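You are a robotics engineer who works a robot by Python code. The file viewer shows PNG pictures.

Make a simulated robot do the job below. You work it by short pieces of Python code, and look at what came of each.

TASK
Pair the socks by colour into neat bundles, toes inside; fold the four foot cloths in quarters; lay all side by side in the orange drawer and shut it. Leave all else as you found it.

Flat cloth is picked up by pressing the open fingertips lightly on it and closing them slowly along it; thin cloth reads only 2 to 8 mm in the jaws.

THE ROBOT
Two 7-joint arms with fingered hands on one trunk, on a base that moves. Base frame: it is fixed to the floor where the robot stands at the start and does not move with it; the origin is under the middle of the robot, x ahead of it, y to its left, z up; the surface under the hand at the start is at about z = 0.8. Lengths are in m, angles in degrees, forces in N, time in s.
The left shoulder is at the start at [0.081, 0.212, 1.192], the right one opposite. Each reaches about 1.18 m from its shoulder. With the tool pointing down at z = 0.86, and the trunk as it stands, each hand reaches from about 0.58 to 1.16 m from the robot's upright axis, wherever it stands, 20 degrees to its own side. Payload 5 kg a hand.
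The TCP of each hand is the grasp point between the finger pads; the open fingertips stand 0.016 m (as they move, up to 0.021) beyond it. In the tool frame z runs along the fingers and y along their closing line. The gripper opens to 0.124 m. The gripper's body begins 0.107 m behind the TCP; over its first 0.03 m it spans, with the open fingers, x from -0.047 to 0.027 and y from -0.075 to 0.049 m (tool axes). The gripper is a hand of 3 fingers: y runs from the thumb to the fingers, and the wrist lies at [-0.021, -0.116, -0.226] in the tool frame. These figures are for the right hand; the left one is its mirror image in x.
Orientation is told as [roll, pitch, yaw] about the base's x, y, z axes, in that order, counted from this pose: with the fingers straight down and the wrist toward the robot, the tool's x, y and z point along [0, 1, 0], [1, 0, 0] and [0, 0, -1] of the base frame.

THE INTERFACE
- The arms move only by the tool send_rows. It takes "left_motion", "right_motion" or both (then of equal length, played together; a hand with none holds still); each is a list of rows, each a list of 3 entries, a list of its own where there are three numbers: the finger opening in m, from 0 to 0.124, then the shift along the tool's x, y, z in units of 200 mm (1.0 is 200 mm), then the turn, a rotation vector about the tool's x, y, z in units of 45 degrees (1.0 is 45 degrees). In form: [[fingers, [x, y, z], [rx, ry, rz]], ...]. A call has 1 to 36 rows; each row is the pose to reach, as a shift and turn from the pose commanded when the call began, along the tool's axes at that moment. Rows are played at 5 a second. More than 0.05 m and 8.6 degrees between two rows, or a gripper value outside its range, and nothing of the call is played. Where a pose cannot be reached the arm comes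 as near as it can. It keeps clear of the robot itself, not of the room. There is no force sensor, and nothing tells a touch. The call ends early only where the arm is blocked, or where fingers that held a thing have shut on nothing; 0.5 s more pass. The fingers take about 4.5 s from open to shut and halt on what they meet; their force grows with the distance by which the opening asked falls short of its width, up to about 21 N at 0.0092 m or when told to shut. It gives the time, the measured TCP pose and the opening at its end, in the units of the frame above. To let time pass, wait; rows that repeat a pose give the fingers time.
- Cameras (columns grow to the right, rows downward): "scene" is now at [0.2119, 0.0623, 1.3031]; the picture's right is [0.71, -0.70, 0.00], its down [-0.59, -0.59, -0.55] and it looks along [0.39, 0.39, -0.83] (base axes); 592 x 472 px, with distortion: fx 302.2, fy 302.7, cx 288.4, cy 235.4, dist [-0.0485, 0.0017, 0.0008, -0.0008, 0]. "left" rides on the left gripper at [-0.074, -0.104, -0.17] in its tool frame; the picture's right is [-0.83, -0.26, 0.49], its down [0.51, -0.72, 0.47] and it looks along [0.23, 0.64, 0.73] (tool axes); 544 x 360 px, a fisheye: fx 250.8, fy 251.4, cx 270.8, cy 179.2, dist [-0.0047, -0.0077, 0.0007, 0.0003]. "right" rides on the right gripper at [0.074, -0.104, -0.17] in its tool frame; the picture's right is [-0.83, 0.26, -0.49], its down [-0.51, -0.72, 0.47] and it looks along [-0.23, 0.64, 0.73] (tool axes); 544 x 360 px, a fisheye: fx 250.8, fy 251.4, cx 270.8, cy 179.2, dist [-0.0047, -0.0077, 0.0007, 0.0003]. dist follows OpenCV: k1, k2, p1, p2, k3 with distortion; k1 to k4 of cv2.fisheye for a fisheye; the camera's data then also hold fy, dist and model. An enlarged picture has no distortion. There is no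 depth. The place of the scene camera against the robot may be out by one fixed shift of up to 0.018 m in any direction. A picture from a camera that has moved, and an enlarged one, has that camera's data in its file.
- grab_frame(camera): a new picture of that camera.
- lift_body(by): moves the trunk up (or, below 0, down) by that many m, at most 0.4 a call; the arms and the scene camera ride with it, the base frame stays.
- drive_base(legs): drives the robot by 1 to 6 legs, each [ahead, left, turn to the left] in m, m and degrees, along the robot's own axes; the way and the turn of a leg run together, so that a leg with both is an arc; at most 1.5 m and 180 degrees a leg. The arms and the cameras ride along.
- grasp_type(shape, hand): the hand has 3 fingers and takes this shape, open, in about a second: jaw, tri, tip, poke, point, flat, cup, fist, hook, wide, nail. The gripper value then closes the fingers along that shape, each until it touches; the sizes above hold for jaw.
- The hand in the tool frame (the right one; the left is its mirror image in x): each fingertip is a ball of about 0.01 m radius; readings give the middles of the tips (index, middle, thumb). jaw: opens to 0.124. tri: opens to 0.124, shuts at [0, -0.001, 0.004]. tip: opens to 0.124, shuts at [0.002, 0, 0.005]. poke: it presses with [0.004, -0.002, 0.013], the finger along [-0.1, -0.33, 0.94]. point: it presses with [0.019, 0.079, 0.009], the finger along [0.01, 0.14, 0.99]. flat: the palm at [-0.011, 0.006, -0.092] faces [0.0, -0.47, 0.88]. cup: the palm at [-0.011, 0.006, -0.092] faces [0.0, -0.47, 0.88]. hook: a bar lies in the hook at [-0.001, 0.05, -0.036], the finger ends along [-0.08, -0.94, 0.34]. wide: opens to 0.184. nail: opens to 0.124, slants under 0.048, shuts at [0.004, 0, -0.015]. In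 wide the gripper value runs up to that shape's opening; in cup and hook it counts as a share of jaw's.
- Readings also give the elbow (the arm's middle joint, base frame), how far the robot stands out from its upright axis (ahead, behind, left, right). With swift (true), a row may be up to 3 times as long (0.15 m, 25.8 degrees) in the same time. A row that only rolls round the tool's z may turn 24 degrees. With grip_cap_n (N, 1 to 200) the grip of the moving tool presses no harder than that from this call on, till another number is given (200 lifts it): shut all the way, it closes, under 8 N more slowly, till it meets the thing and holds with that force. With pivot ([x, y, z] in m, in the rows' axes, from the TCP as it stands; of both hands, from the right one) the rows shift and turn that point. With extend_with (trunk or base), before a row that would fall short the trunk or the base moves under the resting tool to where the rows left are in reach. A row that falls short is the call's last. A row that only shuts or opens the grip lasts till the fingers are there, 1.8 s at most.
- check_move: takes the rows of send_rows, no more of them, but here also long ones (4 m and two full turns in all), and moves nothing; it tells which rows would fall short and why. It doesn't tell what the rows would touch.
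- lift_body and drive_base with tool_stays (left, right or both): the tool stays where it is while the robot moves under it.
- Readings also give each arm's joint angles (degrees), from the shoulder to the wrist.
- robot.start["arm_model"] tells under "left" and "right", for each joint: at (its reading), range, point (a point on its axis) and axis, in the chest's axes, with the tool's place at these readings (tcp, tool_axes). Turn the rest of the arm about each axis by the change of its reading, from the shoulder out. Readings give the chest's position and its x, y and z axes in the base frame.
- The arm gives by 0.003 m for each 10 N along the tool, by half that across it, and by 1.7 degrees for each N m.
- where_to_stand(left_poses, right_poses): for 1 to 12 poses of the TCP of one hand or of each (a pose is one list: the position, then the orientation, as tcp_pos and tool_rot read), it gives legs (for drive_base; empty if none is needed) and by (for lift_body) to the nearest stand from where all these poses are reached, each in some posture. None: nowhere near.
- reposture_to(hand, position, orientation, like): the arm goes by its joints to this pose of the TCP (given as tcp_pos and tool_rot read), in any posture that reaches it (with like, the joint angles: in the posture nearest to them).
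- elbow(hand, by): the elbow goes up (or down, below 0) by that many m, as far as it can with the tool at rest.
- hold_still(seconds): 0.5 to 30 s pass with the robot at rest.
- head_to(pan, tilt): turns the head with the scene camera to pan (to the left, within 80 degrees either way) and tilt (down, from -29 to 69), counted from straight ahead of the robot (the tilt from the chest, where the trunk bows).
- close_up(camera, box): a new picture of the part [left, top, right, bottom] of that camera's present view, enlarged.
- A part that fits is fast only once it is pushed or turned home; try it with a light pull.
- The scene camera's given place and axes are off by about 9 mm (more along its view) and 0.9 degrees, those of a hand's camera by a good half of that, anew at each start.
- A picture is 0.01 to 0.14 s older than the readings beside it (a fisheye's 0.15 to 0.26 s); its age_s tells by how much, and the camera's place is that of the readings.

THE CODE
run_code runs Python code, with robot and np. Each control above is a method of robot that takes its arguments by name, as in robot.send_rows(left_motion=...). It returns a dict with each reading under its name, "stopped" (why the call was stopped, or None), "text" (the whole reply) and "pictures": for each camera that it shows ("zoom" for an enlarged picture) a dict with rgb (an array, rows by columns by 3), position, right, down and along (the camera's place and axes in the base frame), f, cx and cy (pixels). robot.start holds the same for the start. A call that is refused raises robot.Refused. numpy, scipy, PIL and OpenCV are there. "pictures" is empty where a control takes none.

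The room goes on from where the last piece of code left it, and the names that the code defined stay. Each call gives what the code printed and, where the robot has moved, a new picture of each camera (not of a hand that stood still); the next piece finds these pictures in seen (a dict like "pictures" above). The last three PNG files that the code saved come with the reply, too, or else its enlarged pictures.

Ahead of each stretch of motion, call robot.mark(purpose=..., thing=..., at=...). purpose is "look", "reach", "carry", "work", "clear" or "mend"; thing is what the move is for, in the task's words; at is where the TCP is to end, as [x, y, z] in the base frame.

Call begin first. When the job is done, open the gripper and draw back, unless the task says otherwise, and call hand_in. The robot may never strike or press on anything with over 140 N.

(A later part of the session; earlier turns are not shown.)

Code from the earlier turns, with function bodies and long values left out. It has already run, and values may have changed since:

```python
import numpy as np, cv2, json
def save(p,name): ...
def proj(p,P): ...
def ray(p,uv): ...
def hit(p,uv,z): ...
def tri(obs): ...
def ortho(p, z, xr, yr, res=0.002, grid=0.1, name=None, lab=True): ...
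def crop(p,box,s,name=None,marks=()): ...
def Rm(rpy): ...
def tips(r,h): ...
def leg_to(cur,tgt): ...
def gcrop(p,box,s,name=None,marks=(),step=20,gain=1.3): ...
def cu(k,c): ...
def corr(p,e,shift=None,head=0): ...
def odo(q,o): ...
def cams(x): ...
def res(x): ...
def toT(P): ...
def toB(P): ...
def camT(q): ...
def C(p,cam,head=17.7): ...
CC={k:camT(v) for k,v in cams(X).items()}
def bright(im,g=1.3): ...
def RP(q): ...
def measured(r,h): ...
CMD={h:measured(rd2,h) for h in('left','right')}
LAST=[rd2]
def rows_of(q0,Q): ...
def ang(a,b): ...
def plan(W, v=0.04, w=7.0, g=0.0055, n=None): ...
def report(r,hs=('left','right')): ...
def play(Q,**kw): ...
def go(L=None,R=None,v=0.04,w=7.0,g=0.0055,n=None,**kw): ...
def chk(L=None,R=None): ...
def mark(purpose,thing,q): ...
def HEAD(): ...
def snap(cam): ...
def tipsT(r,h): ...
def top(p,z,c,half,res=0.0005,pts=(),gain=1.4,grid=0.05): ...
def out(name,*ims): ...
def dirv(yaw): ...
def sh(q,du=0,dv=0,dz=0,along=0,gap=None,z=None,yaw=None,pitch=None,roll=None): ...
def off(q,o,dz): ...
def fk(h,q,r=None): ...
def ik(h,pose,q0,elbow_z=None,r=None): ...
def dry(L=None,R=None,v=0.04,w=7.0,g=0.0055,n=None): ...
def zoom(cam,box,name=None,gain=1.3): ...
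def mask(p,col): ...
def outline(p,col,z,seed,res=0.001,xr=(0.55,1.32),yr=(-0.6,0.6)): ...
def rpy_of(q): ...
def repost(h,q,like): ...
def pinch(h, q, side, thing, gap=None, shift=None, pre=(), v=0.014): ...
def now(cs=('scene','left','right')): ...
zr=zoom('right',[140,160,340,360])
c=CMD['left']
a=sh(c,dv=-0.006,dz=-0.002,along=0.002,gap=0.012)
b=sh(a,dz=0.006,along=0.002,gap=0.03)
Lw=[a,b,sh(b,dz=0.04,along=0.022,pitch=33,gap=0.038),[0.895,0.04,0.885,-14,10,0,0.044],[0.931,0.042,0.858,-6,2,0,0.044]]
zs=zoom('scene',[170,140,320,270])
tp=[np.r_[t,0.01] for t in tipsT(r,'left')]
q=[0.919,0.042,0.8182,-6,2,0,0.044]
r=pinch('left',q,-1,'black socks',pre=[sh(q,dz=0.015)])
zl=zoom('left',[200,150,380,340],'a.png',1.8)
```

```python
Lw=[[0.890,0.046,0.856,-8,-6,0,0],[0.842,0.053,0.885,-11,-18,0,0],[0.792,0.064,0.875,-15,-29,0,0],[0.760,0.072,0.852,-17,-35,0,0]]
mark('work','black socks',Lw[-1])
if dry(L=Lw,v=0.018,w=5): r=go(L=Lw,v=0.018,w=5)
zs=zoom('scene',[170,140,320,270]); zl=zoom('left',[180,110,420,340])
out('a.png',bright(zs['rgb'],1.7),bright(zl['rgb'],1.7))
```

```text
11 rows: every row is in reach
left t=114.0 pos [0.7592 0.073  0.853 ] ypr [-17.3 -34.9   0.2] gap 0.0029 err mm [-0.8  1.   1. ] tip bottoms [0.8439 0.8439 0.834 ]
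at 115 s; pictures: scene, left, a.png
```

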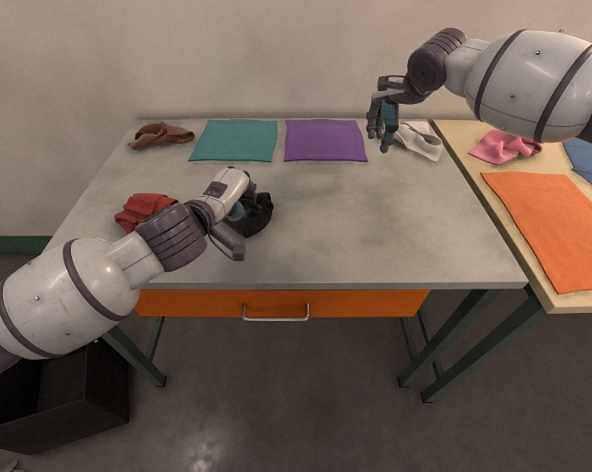

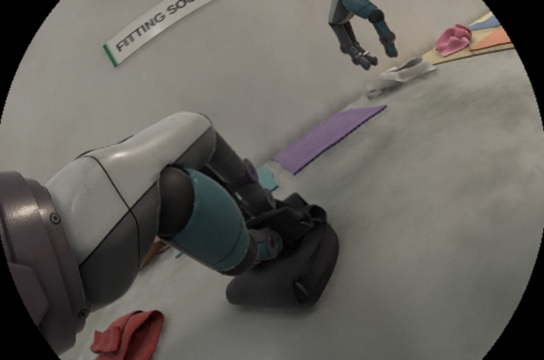

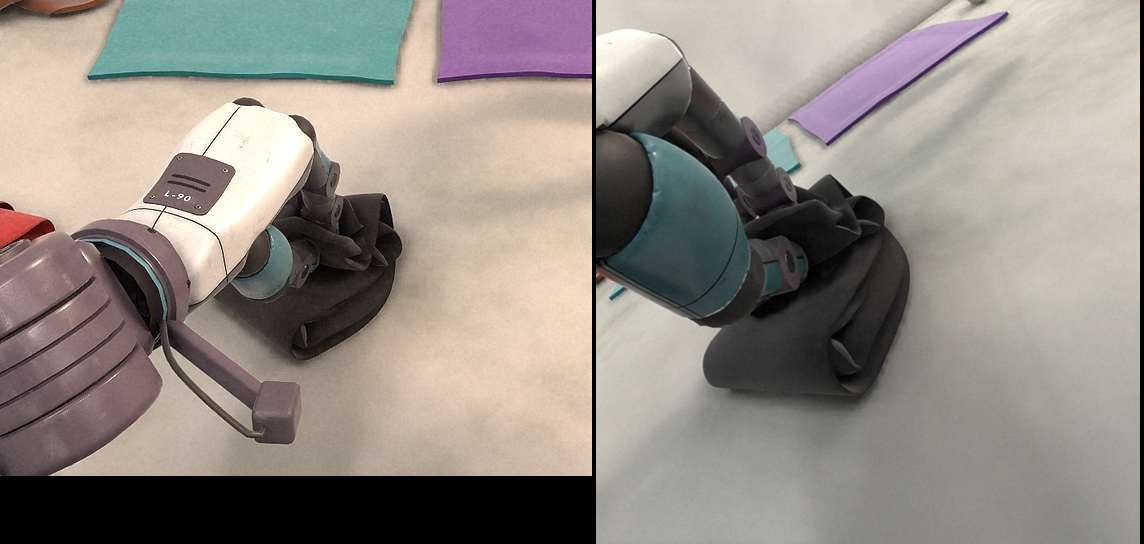

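```python
c=CMD['left']
a=sh(c,dz=-0.003,along=-0.004,gap=0.012); b=sh(a,dz=0.0,along=-0.006,gap=0.026,pitch=-26); d=sh(b,along=-0.045,dz=-0.004,pitch=-10,gap=0.03)
Lw=[a,b,d,sh(d,dz=0.05,along=-0.008,pitch=-8,gap=0.036),[0.76,0.24,0.925,-15,-8,0,0.046]]
mark('clear','black socks',Lw[-1])
vv=[0.02,0.02,0.013,0.02,0.04]
if dry(L=Lw,v=vv): r=go(L=Lw,v=vv)
zs=zoom('scene',[200,160,300,250]); zl=zoom('left',[260,100,460,300])
out('a.png',bright(zs['rgb'],1.8),bright(zl['rgb'],1.8))
out('b.png',top(zs,0.815,(0.77,0.07),(0.11,0.11),0.0004,gain=1.9),top(zl,0.815,(0.77,0.07),0.11,0.0004,gain=1.9))
```

```text
19 rows: every row is in reach
left t=119.4 pos [0.76   0.2417 0.9252] ypr [-15.3  -8.    0.1] gap 0.0454 err mm [-0.   1.7  0.2] tip bottoms [0.9148 0.9147 0.908 ]
at 119 s; pictures: scene, left, a.png, b.png
```

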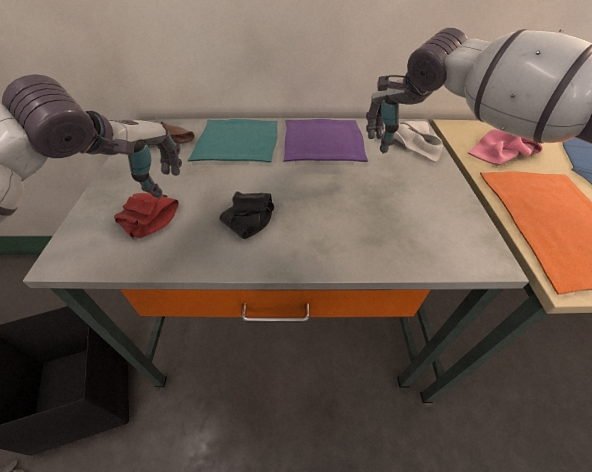

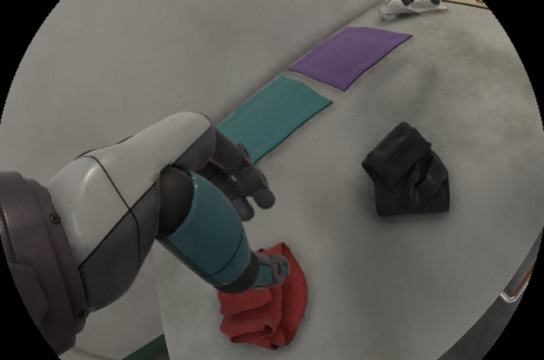

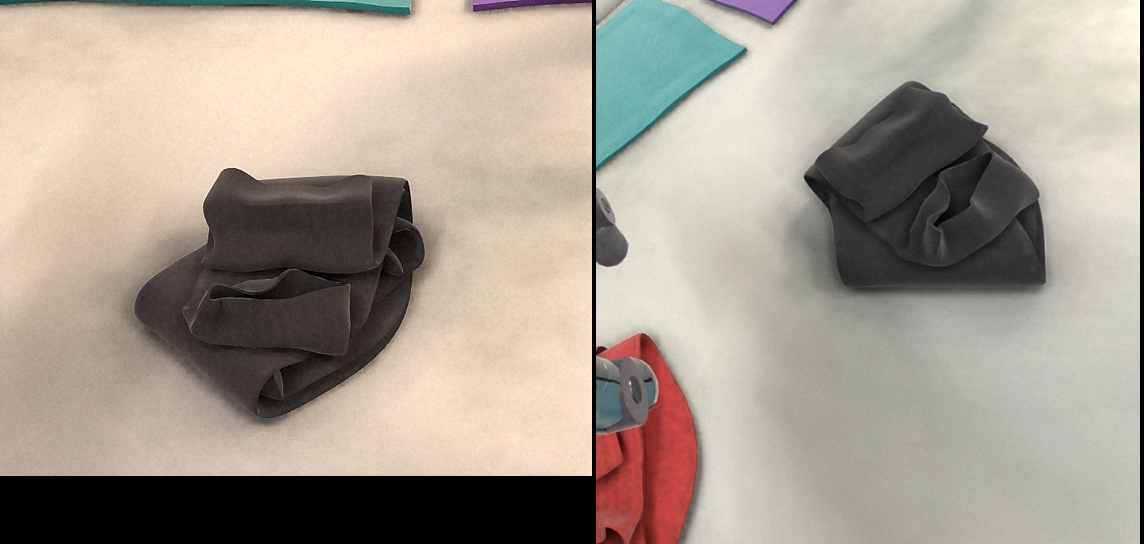

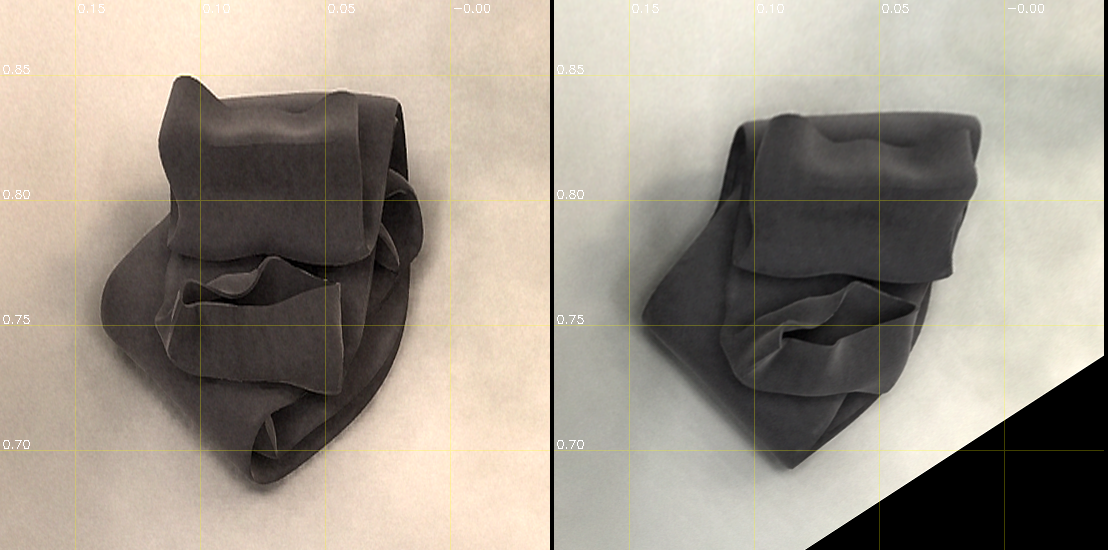

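```python
Sx=snap('scene')
a=gcrop(Sx,(0,220,80,270),8,None,step=10); 
zs=zoom('scene',[180,100,380,175])
out('a.png',a); out('b.png',top(zs,0.803,(1.15,0.0),(0.18,0.32),0.0006,gain=1.3))
for uv in[(5,254),(20,254),(35,254)]: print(hit(Sx,uv,0.0))
print(hit(CC['L2'],cu('L2',(420,378)),0),hit(CC['L2'],cu('L2',(290,458)),0))
```

```text
[1.3176 1.6185 0.    ]
[1.3166 1.5236 0.    ]
[1.3156 1.4301 0.    ]
[1.2933 0.3319 0.    ] [1.2965 0.6272 0.    ]
at 119 s; pictures: a.png, b.png
```

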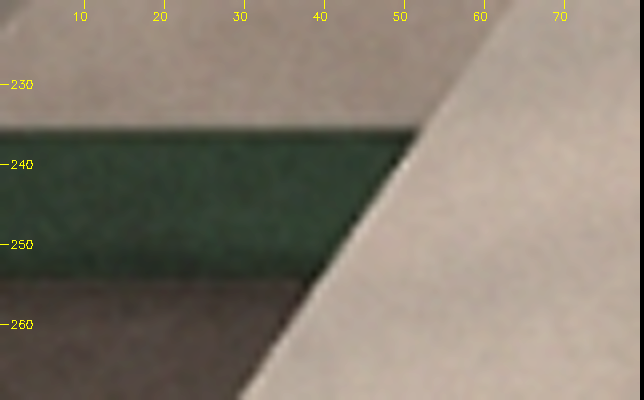

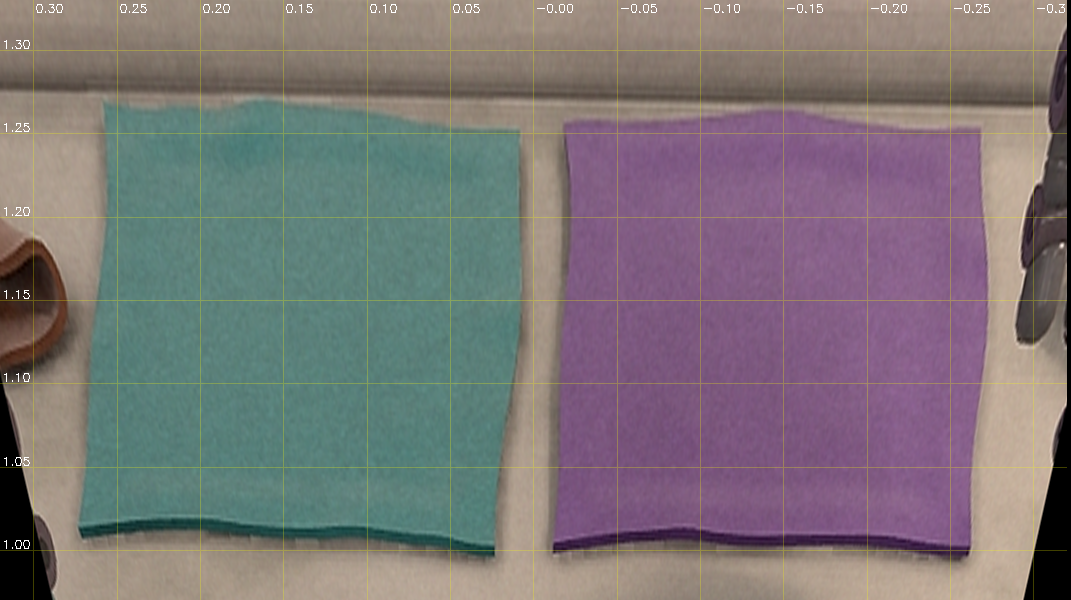

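```python
def resync(r,hs=('left','right')):
    LAST[0]=r
    for h in hs: CMD[h][:6]=measured(r,h)[:6]
mark('reach','foot cloths',sh(CMD['right'],du=0.15))
r=robot.drive_base(legs=[[0.15,0,0]]); print(r['stopped'],r['robot x, y, heading'],toT(np.r_[r['robot x, y, heading'][:2],0]))
resync(r); report(r)
V=now()
zs=zoom('scene',[150,90,410,200])
out('a.png',top(zs,0.803,(1.14,0.0),(0.18,0.32),0.0006,gain=1.3))
out('b.png',top(V['right'],0.803,(1.14,-0.1),(0.18,0.22),0.0007,gain=1.4),top(V['left'],0.803,(1.14,0.05),(0.18,0.25),0.0007,gain=1.4))
```

```text
None [0.0644, 0.2789, 17.4] [ 0.1528 -0.0045  0.    ]
left t=121.4 pos [0.9108 0.2412 0.9258] ypr [-15.2  -8.    0.2] gap 0.0454 err mm [0. 0. 0.] tip bottoms [0.9154 0.9154 0.9086]
right t=121.4 pos [ 1.0904 -0.2593  0.9113] ypr [ 7.9 -0.1 -0.2] gap 0.0458 err mm [0. 0. 0.] tip bottoms [0.8962 0.8964 0.898 ]
at 121 s; pictures: scene, right, left, a.png, b.png
```

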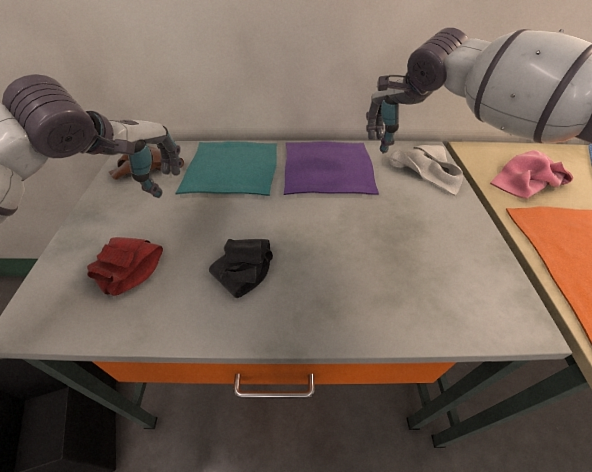

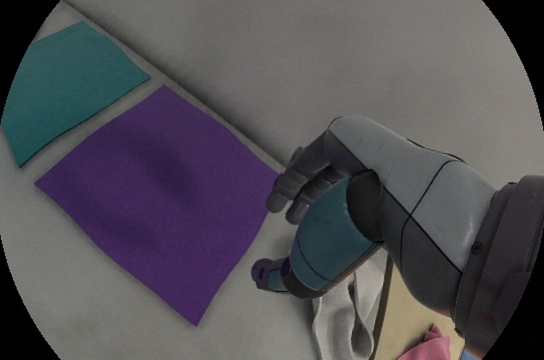

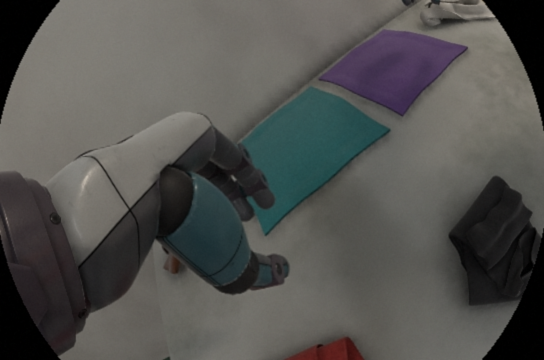

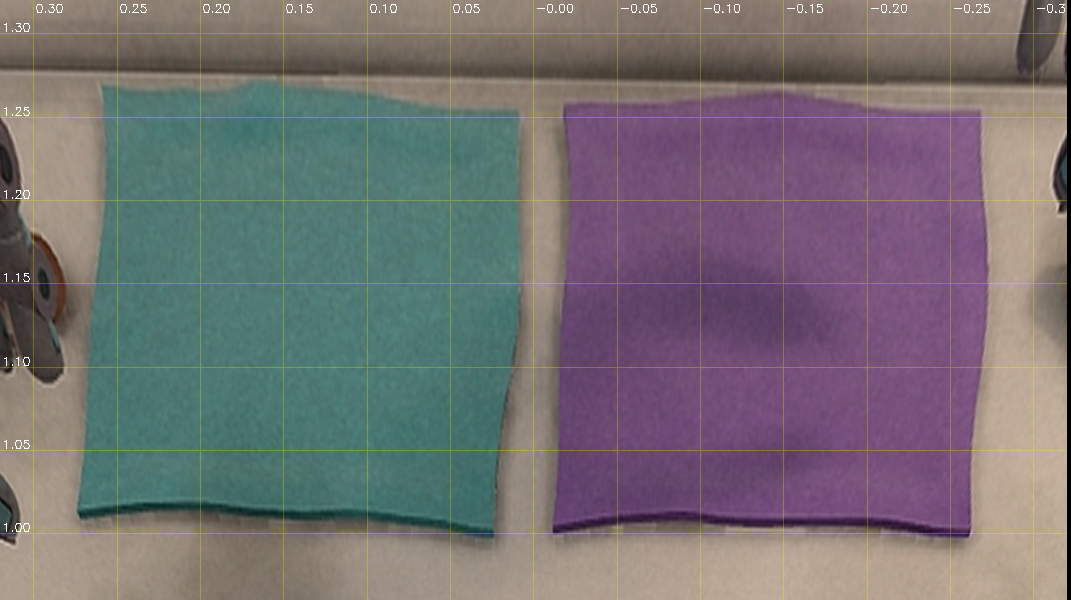

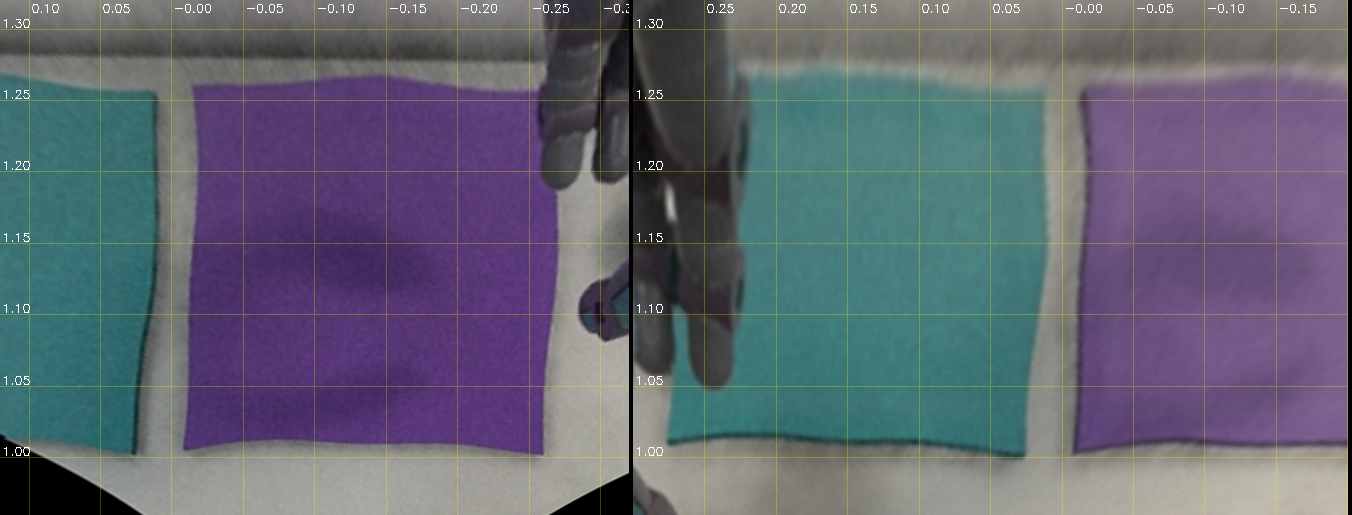

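```python
l0=np.array([1.131,-0.044,0.8195,-10,0,0,0.05]); r0=np.array([1.129,-0.240,0.8195,10,0,0,0.05])
Lw=[[1.03,0.09,0.90,-12,-4,0,0.05],sh(l0,dz=0.035,dv=0.004),sh(l0,dz=0.008),l0]; Rw=[[1.11,-0.25,0.89,9,0,0,0.05],sh(r0,dz=0.035),sh(r0,dz=0.008),r0]
mark('reach','purple foot cloth',l0); vv=[0.04,0.035,0.016,0.008]
if dry(Lw,Rw,v=vv): r=go(Lw,Rw,v=vv)
print(r['left_joint angles'],r['right_joint angles'])
```

```text
13 rows: every row is in reach
left t=124.4 pos [ 1.131  -0.0438  0.8212] ypr [-9.9 -0.4 -0.1] gap 0.0492 err mm [0.  0.2 1.7] tip bottoms [0.8061 0.8069 0.8084]
right t=124.4 pos [ 1.1291 -0.2394  0.8221] ypr [10.   0.  -0.1] gap 0.0499 err mm [0.1 0.6 2.6] tip bottoms [0.8078 0.8075 0.8093]
[95.3, 10.9, -59.9, 61.4, 35.9, -66.3, 34.6] [110.0, 37.1, -89.5, 68.1, 67.1, -47.6, 29.0]
at 124 s; pictures: scene, right, left
```

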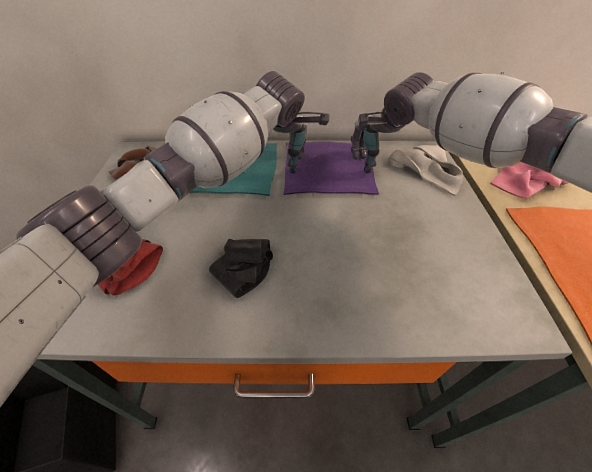

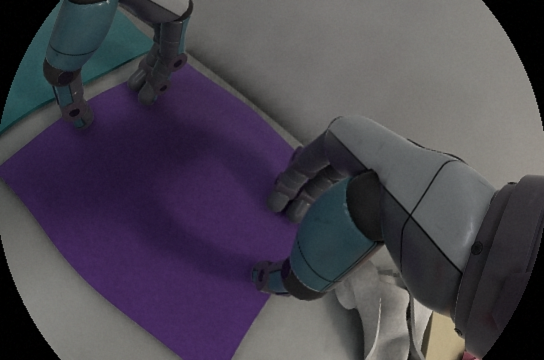

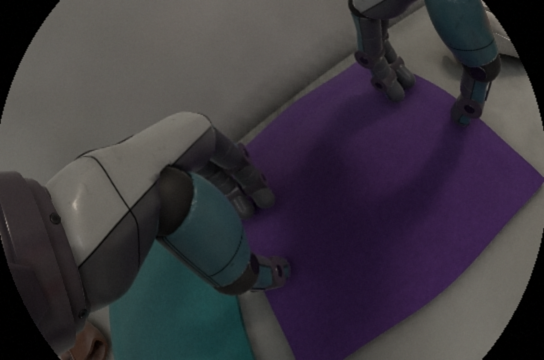

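```python
l1=sh(l0,gap=0,dz=-0.0005); r1=sh(r0,gap=0)
r=go(L=[l1,l1],R=[r1,r1],n=[11,2])
zs=zoom('scene',[250,100,410,220]); zl=zoom('left',[200,40,540,360])
out('a.png',bright(zs['rgb']),bright(zl['rgb'],1.5))
```

```text
left t=127.8 pos [ 1.1311 -0.0445  0.8225] ypr [-9.9 -0.4 -0.2] gap 0.0077 err mm [ 0.1 -0.5  3.5] tip bottoms [0.8086 0.8085 0.8117]
right t=127.8 pos [ 1.1292 -0.2389  0.8225] ypr [10.1 -0.1  0. ] gap 0.0079 err mm [0.2 1.1 3. ] tip bottoms [0.808  0.8084 0.8116]
at 128 s; pictures: scene, right, left, a.png
```

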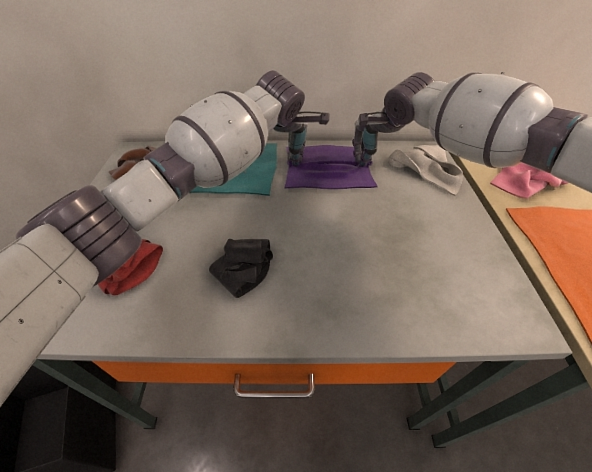

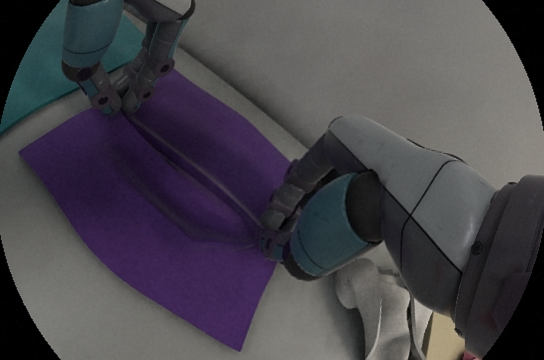

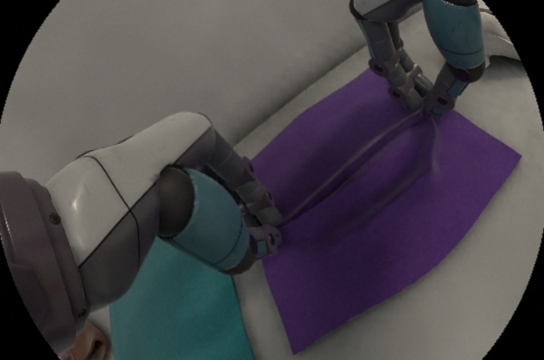

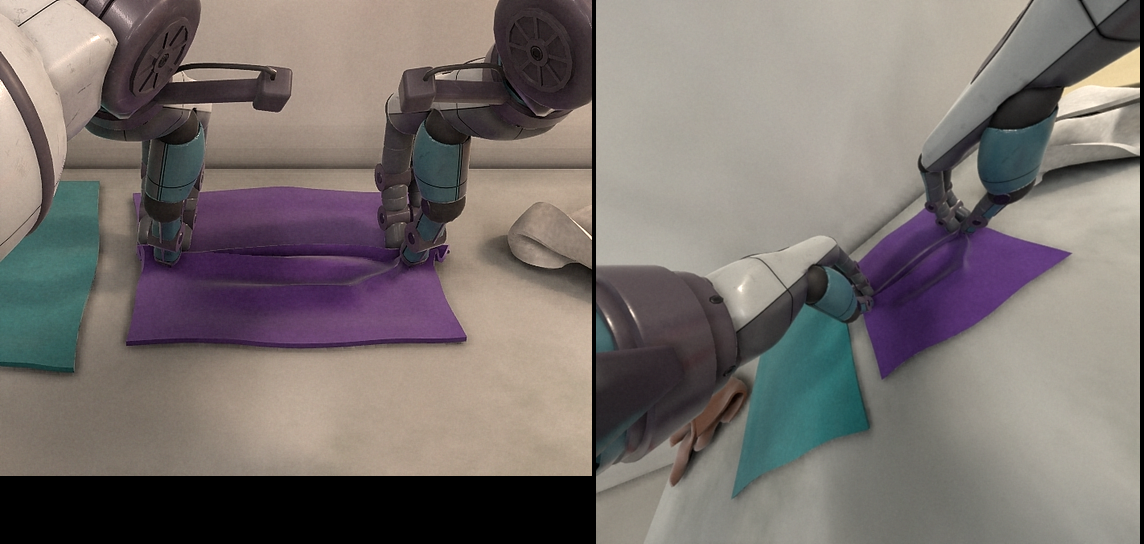

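```python
l2=sh(l1,z=0.94,du=-0.005); r2=sh(r1,z=0.94,du=-0.005)
mark('work','purple foot cloth',l2)
r=go(L=[sh(l1,dz=0.02),l2],R=[sh(r1,dz=0.02),r2],v=[0.012,0.022])
zs=zoom('scene',[250,70,410,200]); zl=zoom('left',[200,40,540,360])
out('a.png',bright(zs['rgb']),bright(zl['rgb'],1.5))
```

```text
left t=129.7 pos [ 1.1254 -0.0442  0.9403] ypr [-9.9 -0.3 -0.1] gap 0.0070 err mm [-0.6 -0.2  0.3] tip bottoms [0.9264 0.9274 0.9295]
right t=129.7 pos [ 1.124  -0.2399  0.9397] ypr [10.  0.  0.] gap 0.0026 err mm [-0.   0.1 -0.3] tip bottoms [0.9248 0.9265 0.9279]
at 130 s; pictures: scene, right, left, a.png
```

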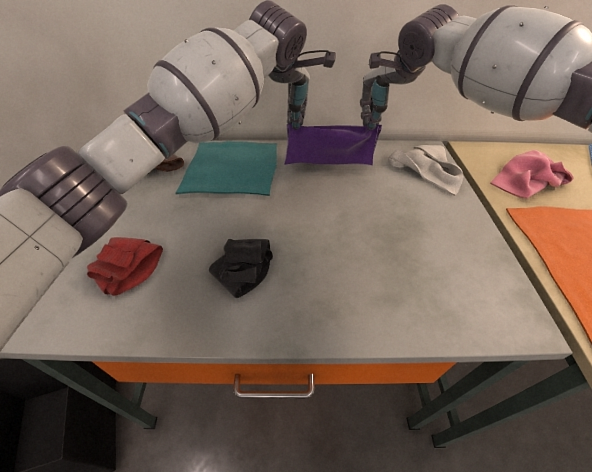

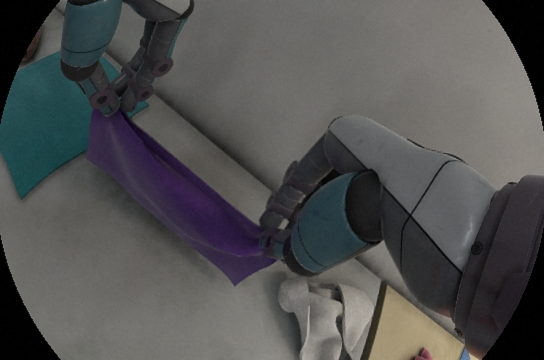

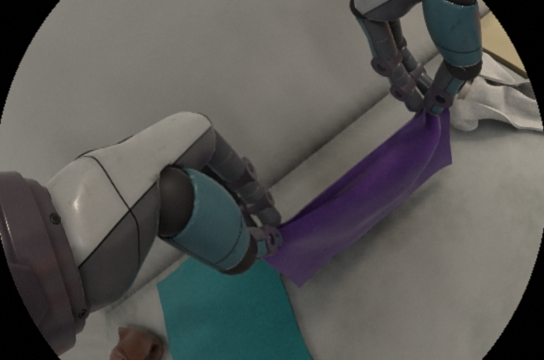

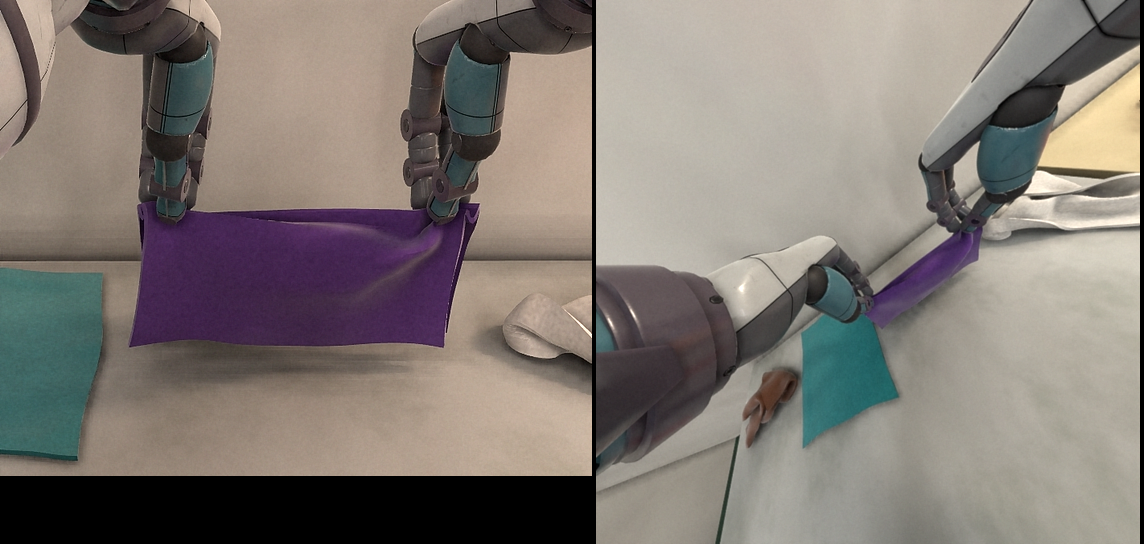

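```python
def laypath(q,dirn=-1,H=0.12,zend=0.829,pitch=35,extra=0.015):
    # from the hanging pose q: touch down and trail the cloth; returns waypoints, moving along the hand's heading*dirn
    o=[]
    for a,z,pf in((0.008,0.803+H-0.004,0.15),(0.042,0.803+H*0.68,0.5),(0.085,0.803+H*0.40,0.85),(H+extra,zend,1.0)):
        o.append((a*dirn,z,dirn*pitch*pf))
    return o
P=laypath(None)
Lw=[sh(l2,du=a,z=z,pitch=p) for a,z,p in P]; Rw=[sh(r2,du=a,z=z,pitch=p) for a,z,p in P]
mark('work','purple foot cloth',Lw[-1])
if dry(Lw,Rw,v=0.017,w=5): r=go(Lw,Rw,v=0.017,w=5)
zs=zoom('scene',[250,110,410,240]); zl=zoom('left',[230,60,500,300]); zr=zoom('right',[40,60,310,300])
out('a.png',bright(zs['rgb']),bright(zl['rgb'],1.3),bright(zr['rgb'],1.3))
```

```text
11 rows: every row is in reach
!! time: 132.5
left_tcp_pos: [0.9309, 0.5137, 0.8587]
left_tool_rot: [0.0, -27.9, 7.8]
left_finger_gap: 0.0
left_shape: jaw
left_fingertips: [[-0.0076, 0.0072, 0.0047], [0.0162, 0.004, 0.0032], [0.0014, -0.0053, 0.0024]]
left_joint angles: [82.7, 23.7, -61.5, 95.3, 4.4, -60.8, 58.0]
left_elbow: [0.3761, 0.773, 0.9292]
right_tcp_pos: [0.9899, 0.3268, 0.8574]
right_tool_rot: [-0.3, -27.7, 28.0]
right_finger_gap: 0.0019
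right_shape: jaw
right_fingertips: [[0.0079, 0.0121, 0.0049], [-0.0147, 0.008, 0.0038], [0.0016, -0.006, 0.0018]]
right_joint angles: [96.5, 54.0, -80.5, 99.3, 16.7, -37.7, 67.9]
right_elbow: [0.5862, -0.16, 1.071]
left joints allow a turn about the tool's z of: [60.0, -130.0]
righ
STOPPED stopped in row 8 (left hand): the held thing left the tool; the commanded pose is now the measured one
time: 132.5
left_tcp_pos: [0.9309, 0.5137, 0.8587]
left_tool_rot: [0.0, -27.9, 7.8]
left_finger_gap: 0.0
left_shape: jaw
left_fingertips: [[-0.0076, 0.0072, 0.0047], [0.0162, 0.004, 0.0032], [0.0014, -0.0053, 0.0024]]
left_joint angles: [82.7, 23.7, -61.5, 95.3, 4.4, -60.8, 58.0]
left_elbow: [0.3761, 0.773, 0.9292]
right_tcp_pos: [0.9899, 0.3268, 0.8574]
right_tool_rot: [-0.3, -27.7, 28.0]
right_finger_gap: 0.0019
right_shape: jaw
right_fingertips: [[0.0079, 0.0121, 0.0049], [-0.0147, 0.008, 0.0
left t=132.5 pos [ 1.0496 -0.0442  0.8587] ypr [ -9.9 -27.9  -0. ] gap 0.0000 err mm [58.6 -0.2 29.7] tip bottoms [0.8479 0.8477 0.8441]
right t=132.5 pos [ 1.049  -0.2402  0.8574] ypr [ 10.3 -27.7  -0.3] gap 0.0019 err mm [60.  -0.2 28.4] tip bottoms [0.8486 0.8478 0.843 ]
Traceback (most recent call last):
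  File "code54", line 11, in <module>
    if dry(Lw,Rw,v=0.017,w=5): r=go(Lw,Rw,v=0.017,w=5)
                                 ~~^^^^^^^^^^^^^^^^^^^
  File "code10", line 54, in go
    return play(plan(W,v,w,g,n),**kw)
  File "code10", line 50, in play
    raise RuntimeError('stopped')
RuntimeError: stopped
at 133 s; pictures: scene, right, left
```

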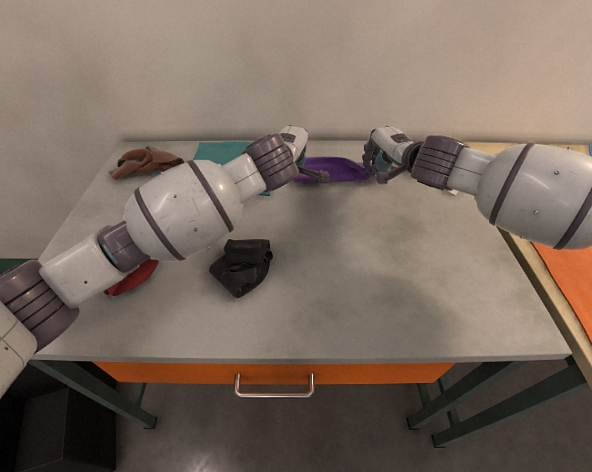

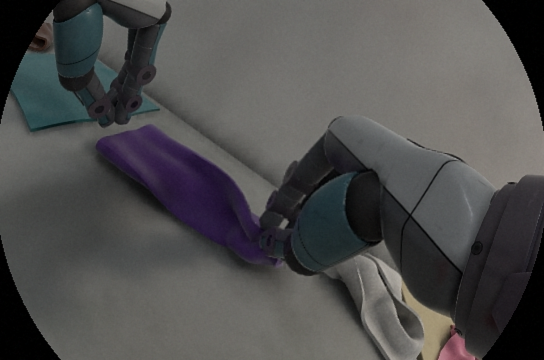

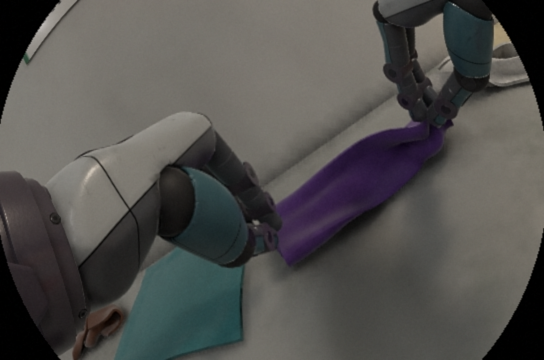

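```python
CMD['left'][6]=0; CMD['right'][6]=0
zs=zoom('scene',[280,130,400,210]); zl=zoom('left',[250,90,470,290]); zr=zoom('right',[80,90,310,290])
out('a.png',bright(zs['rgb']),bright(zl['rgb'],1.3),bright(zr['rgb'],1.3))
out('b.png',top(zl,0.812,(1.1,-0.14),(0.1,0.16),0.0005,gain=1.3),top(zr,0.812,(1.1,-0.14),(0.1,0.16),0.0005,gain=1.3))
```

```text
at 133 s; pictures: a.png, b.png
```

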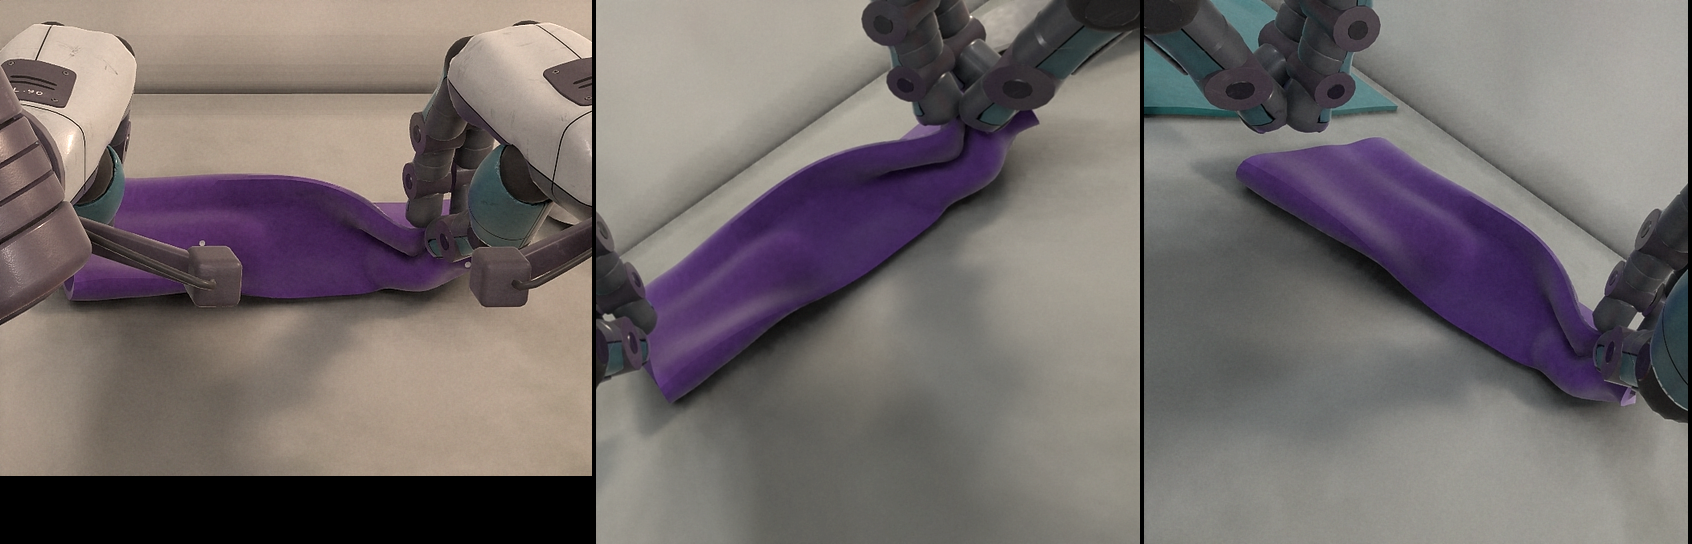

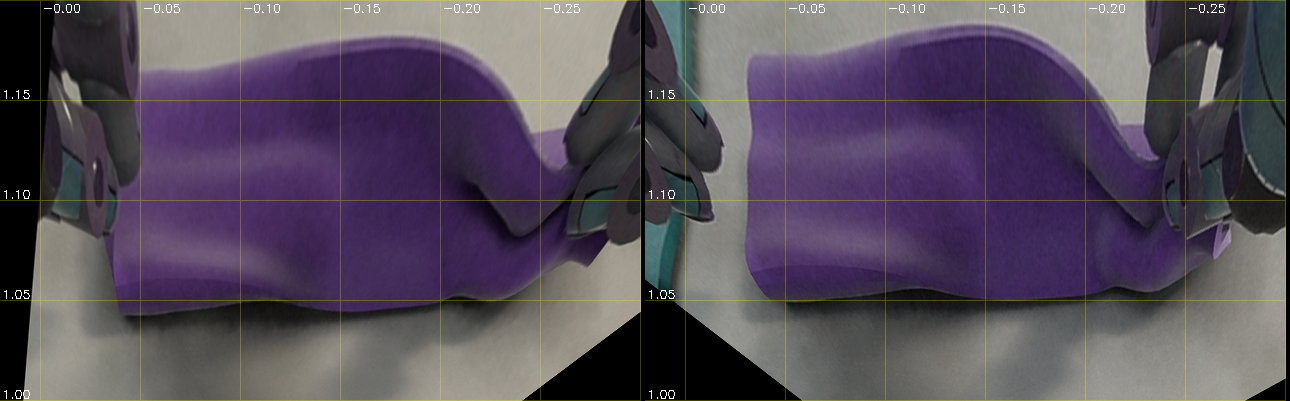

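```python
Lw=[[1.04,0.0,0.875,-20,-24,0,0.02],[1.06,0.075,0.865,-45,-15,0,0.05]]
mark('mend','purple foot cloth',Lw[-1])
if dry(L=Lw,v=0.03): r=go(L=Lw,v=0.03)
zs=zoom('scene',[275,130,395,210]); zl=zoom('left',[250,70,450,270])
out('a.png',bright(zs['rgb'],1.5),bright(zl['rgb'],1.3))
```

```text
10 rows: every row is in reach
left t=135.3 pos [1.0609 0.0749 0.8646] ypr [-45.2 -14.8   0.1] gap 0.0480 err mm [ 0.9 -0.1 -0.4] tip bottoms [0.8579 0.8595 0.8424]
at 135 s; pictures: scene, left, a.png
```

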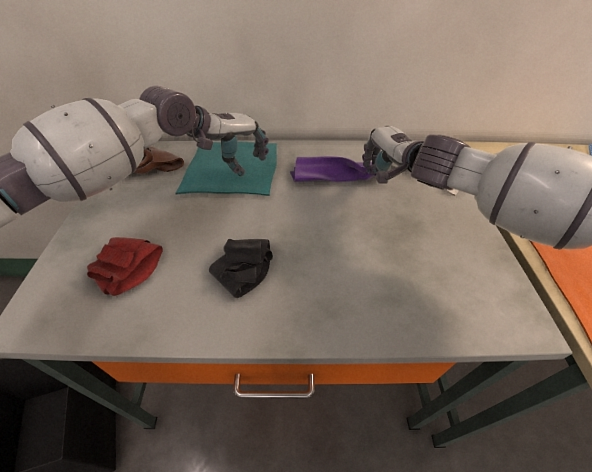

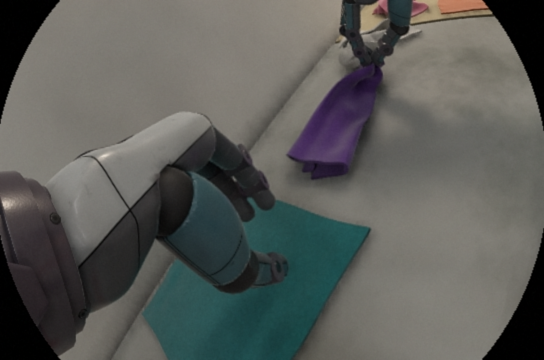

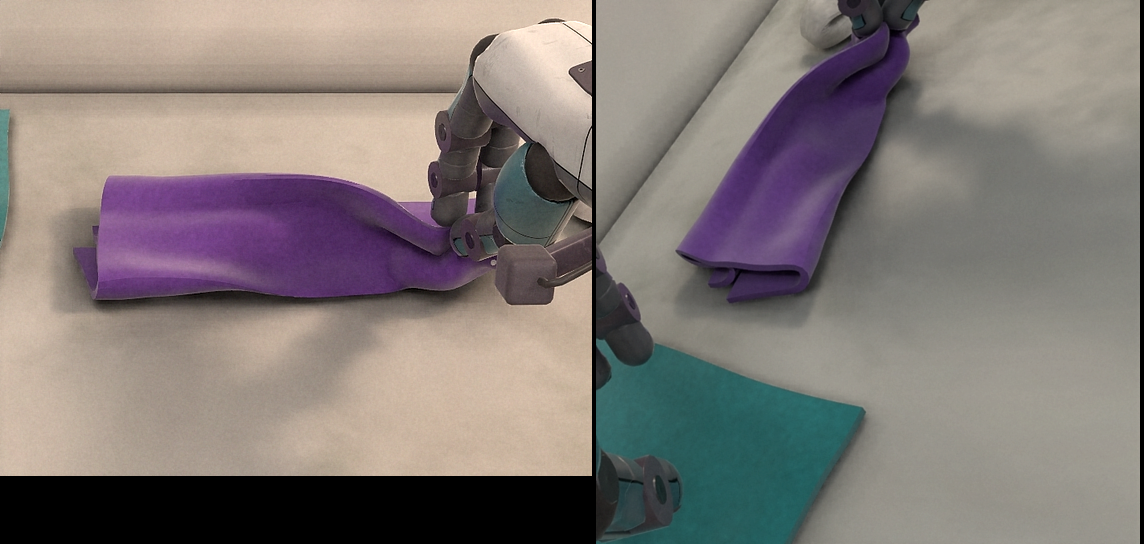

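```python
print('spine',tri([(zs,(108,178)),(zl,(83,253))]))
print('edge near half',tri([(zs,(75,250)),(zl,(133,298))]))
print('edge far half',tri([(zs,(94,227)),(zl,(117,282))]))
print('near fold',tri([(zs,(97,281)),(zl,(210,277))]))
zr=zoom('right',[80,90,310,290])
print('spine',tri([(zs,(108,178)),(zl,(83,253)),(zr,(238,138))]))
```

```text
spine (array([ 1.1437, -0.0518,  0.8208]), [array([-0.2,  1.7]), array([-1.1, -1. ])])
edge near half (array([ 1.1017, -0.0317,  0.8009]), [array([-0.2,  0.5]), array([-0.3, -0.4])])
edge far half (array([ 1.1203, -0.043 ,  0.8027]), [array([-0.5,  1.8]), array([-1.1, -1.2])])
near fold (array([ 1.0502, -0.0417,  0.8144]), [array([-2.1,  5.1]), array([-3.4, -4.4])])
spine (array([ 1.1396, -0.0499,  0.8254]), [array([-3.1, -1.1]), array([-1.3, -3.7]), array([-1.8,  3.9])])
at 135 s; pictures: 162_zoom.png
```

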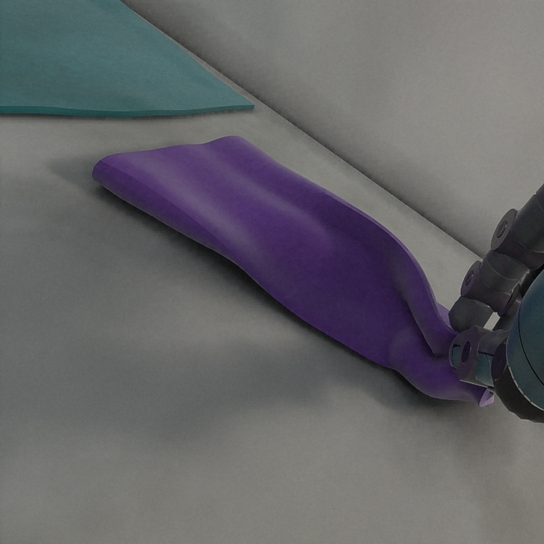

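```python
q0=np.array([1.146,-0.074,0.8375,-6,35,0,0.04]); q1=np.array([1.132,-0.073,0.832,-6,35,0,0.02]); q2=np.array([1.123,-0.072,0.8285,-6,35,0,0.0])
Lw=[[1.11,0.01,0.89,-25,8,0,0.046],sh(q0,dz=0.035,du=0.002,dv=0.004,pitch=32),q0]
mark('mend','purple foot cloth',q2)
if dry(L=Lw+[q2],v=[0.03,0.03,0.014,0.01]): r=go(L=Lw,v=[0.03,0.03,0.014])
zs=zoom('scene',[275,130,395,210]); zl=zoom('left',[210,140,410,340]); zr=zoom('right',[70,60,270,260])
out('a.png',bright(zs['rgb'],1.5),bright(zl['rgb'],1.3),bright(zr['rgb'],1.3))
```

```text
20 rows: left hand would fall short: row 8, 9, 10, 11, 12, 13, 14, 15, 16, 17, 18, 19, 20 (row 8: the arm is stretched; short by 0.015 m and 5.0 degrees; the last pose is in reach with the trunk moved by -0.25 m; with extend_with the robot looks for a place from which the rows are in reach)
at 135 s; pictures: scene, a.png
```

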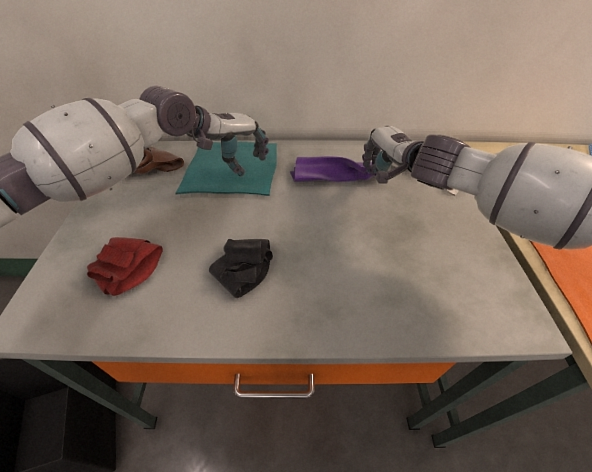

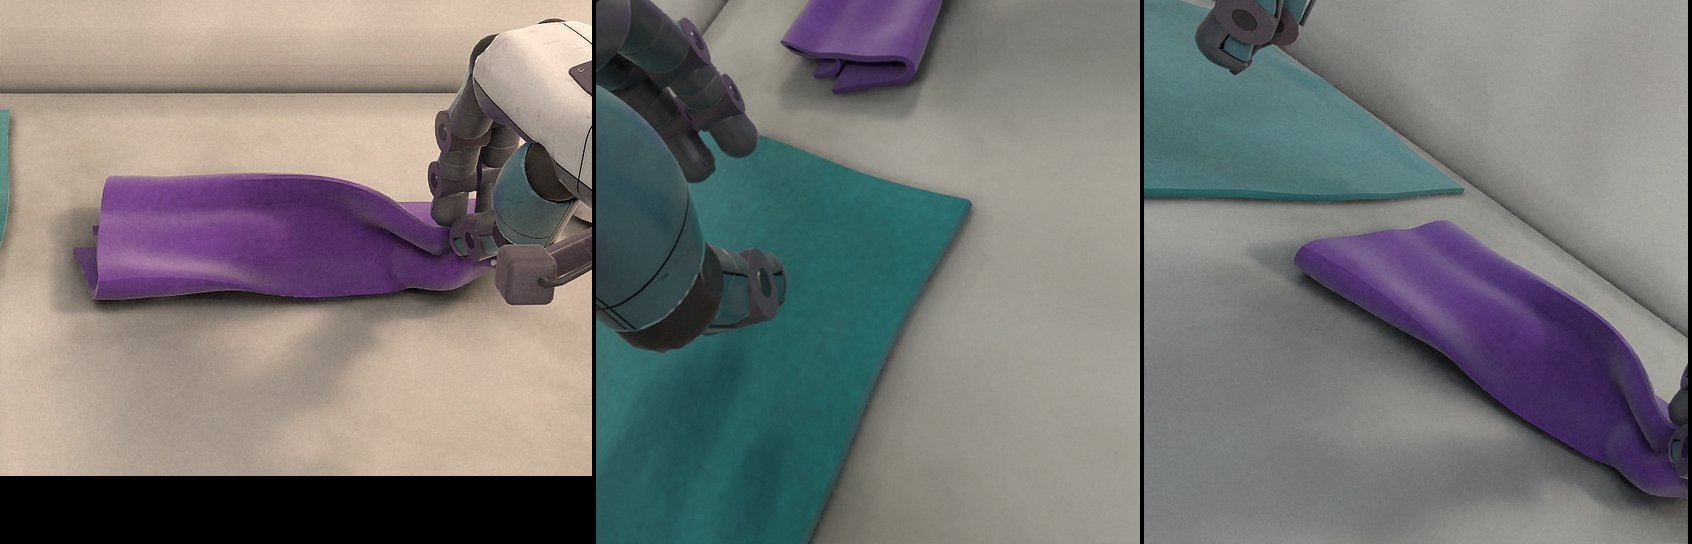

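```python
for p_,y_ in((25,-6),(20,-6),(15,-6),(25,-25),(20,-20)):
    q0=np.array([1.14,-0.074,0.832,y_,p_,0,0.04]); print(p_,y_,end=' ')
    dry(L=[[1.11,0.01,0.89,-25,5,0,0.046],sh(q0,dz=0.035),q0])
```

```text
25 -6 10 rows: left hand would fall short: row 8, 9, 10 (row 8: the arm is stretched; short by 0.004 m and 1.0 degrees; the last pose is in reach with the trunk moved by -0.1 m; with extend_with the robot looks for a place from which the rows are in reach)
20 -6 10 rows: every row is in reach
15 -6 9 rows: every row is in reach
25 -25 9 rows: left hand would fall short: row 8, 9 (row 8: the arm is stretched; short by 0.019 m and 3.0 degrees; the last pose is in reach with the trunk moved by -0.15 m; with extend_with the robot looks for a place from which the rows are in reach)
20 -20 8 rows: left hand would fall short: row 8 (row 8: the arm is stretched; short by 0.022 m and 0.0 degrees; the last pose is in reach with the trunk moved by -0.05 m; with extend_with the robot looks for a place from which the rows are in reach)
at 135 s; pictures: scene
```

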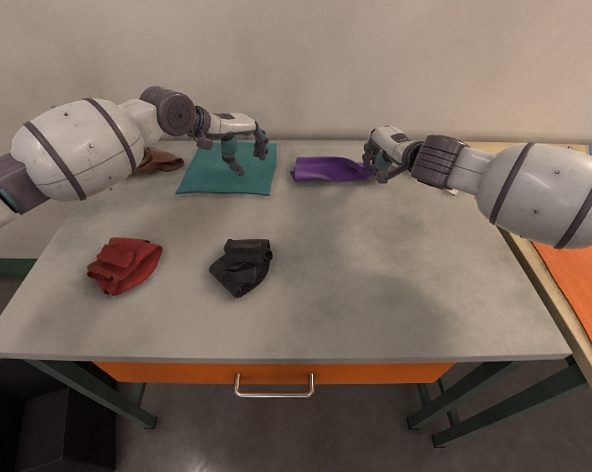

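```python
q0=np.array([1.136,-0.074,0.8305,-4,20,0,0.042]); q2=np.array([1.121,-0.073,0.825,-4,20,0,0.0])
mark('mend','purple foot cloth',q2)
Lw=[[1.11,0.01,0.885,-22,5,0,0.046],sh(q0,dz=0.03,dv=0.004,pitch=18),q0,q2,q2]; nn=[5,4,3,9,2]
if dry(L=Lw,n=nn): r=go(L=Lw,n=nn)
zs=zoom('scene',[275,130,395,210]); zl=zoom('left',[210,140,410,340]); zr=zoom('right',[70,60,270,260])
out('a.png',bright(zs['rgb'],1.5),bright(zl['rgb'],1.3),bright(zr['rgb'],1.3))
```

```text
23 rows: every row is in reach
left t=140.8 pos [ 1.1218 -0.0728  0.8243] ypr [-3.9 19.9  0.1] gap 0.0000 err mm [ 0.8  0.2 -0.7] tip bottoms [0.8056 0.808  0.8152]
at 141 s; pictures: scene, left, a.png
```

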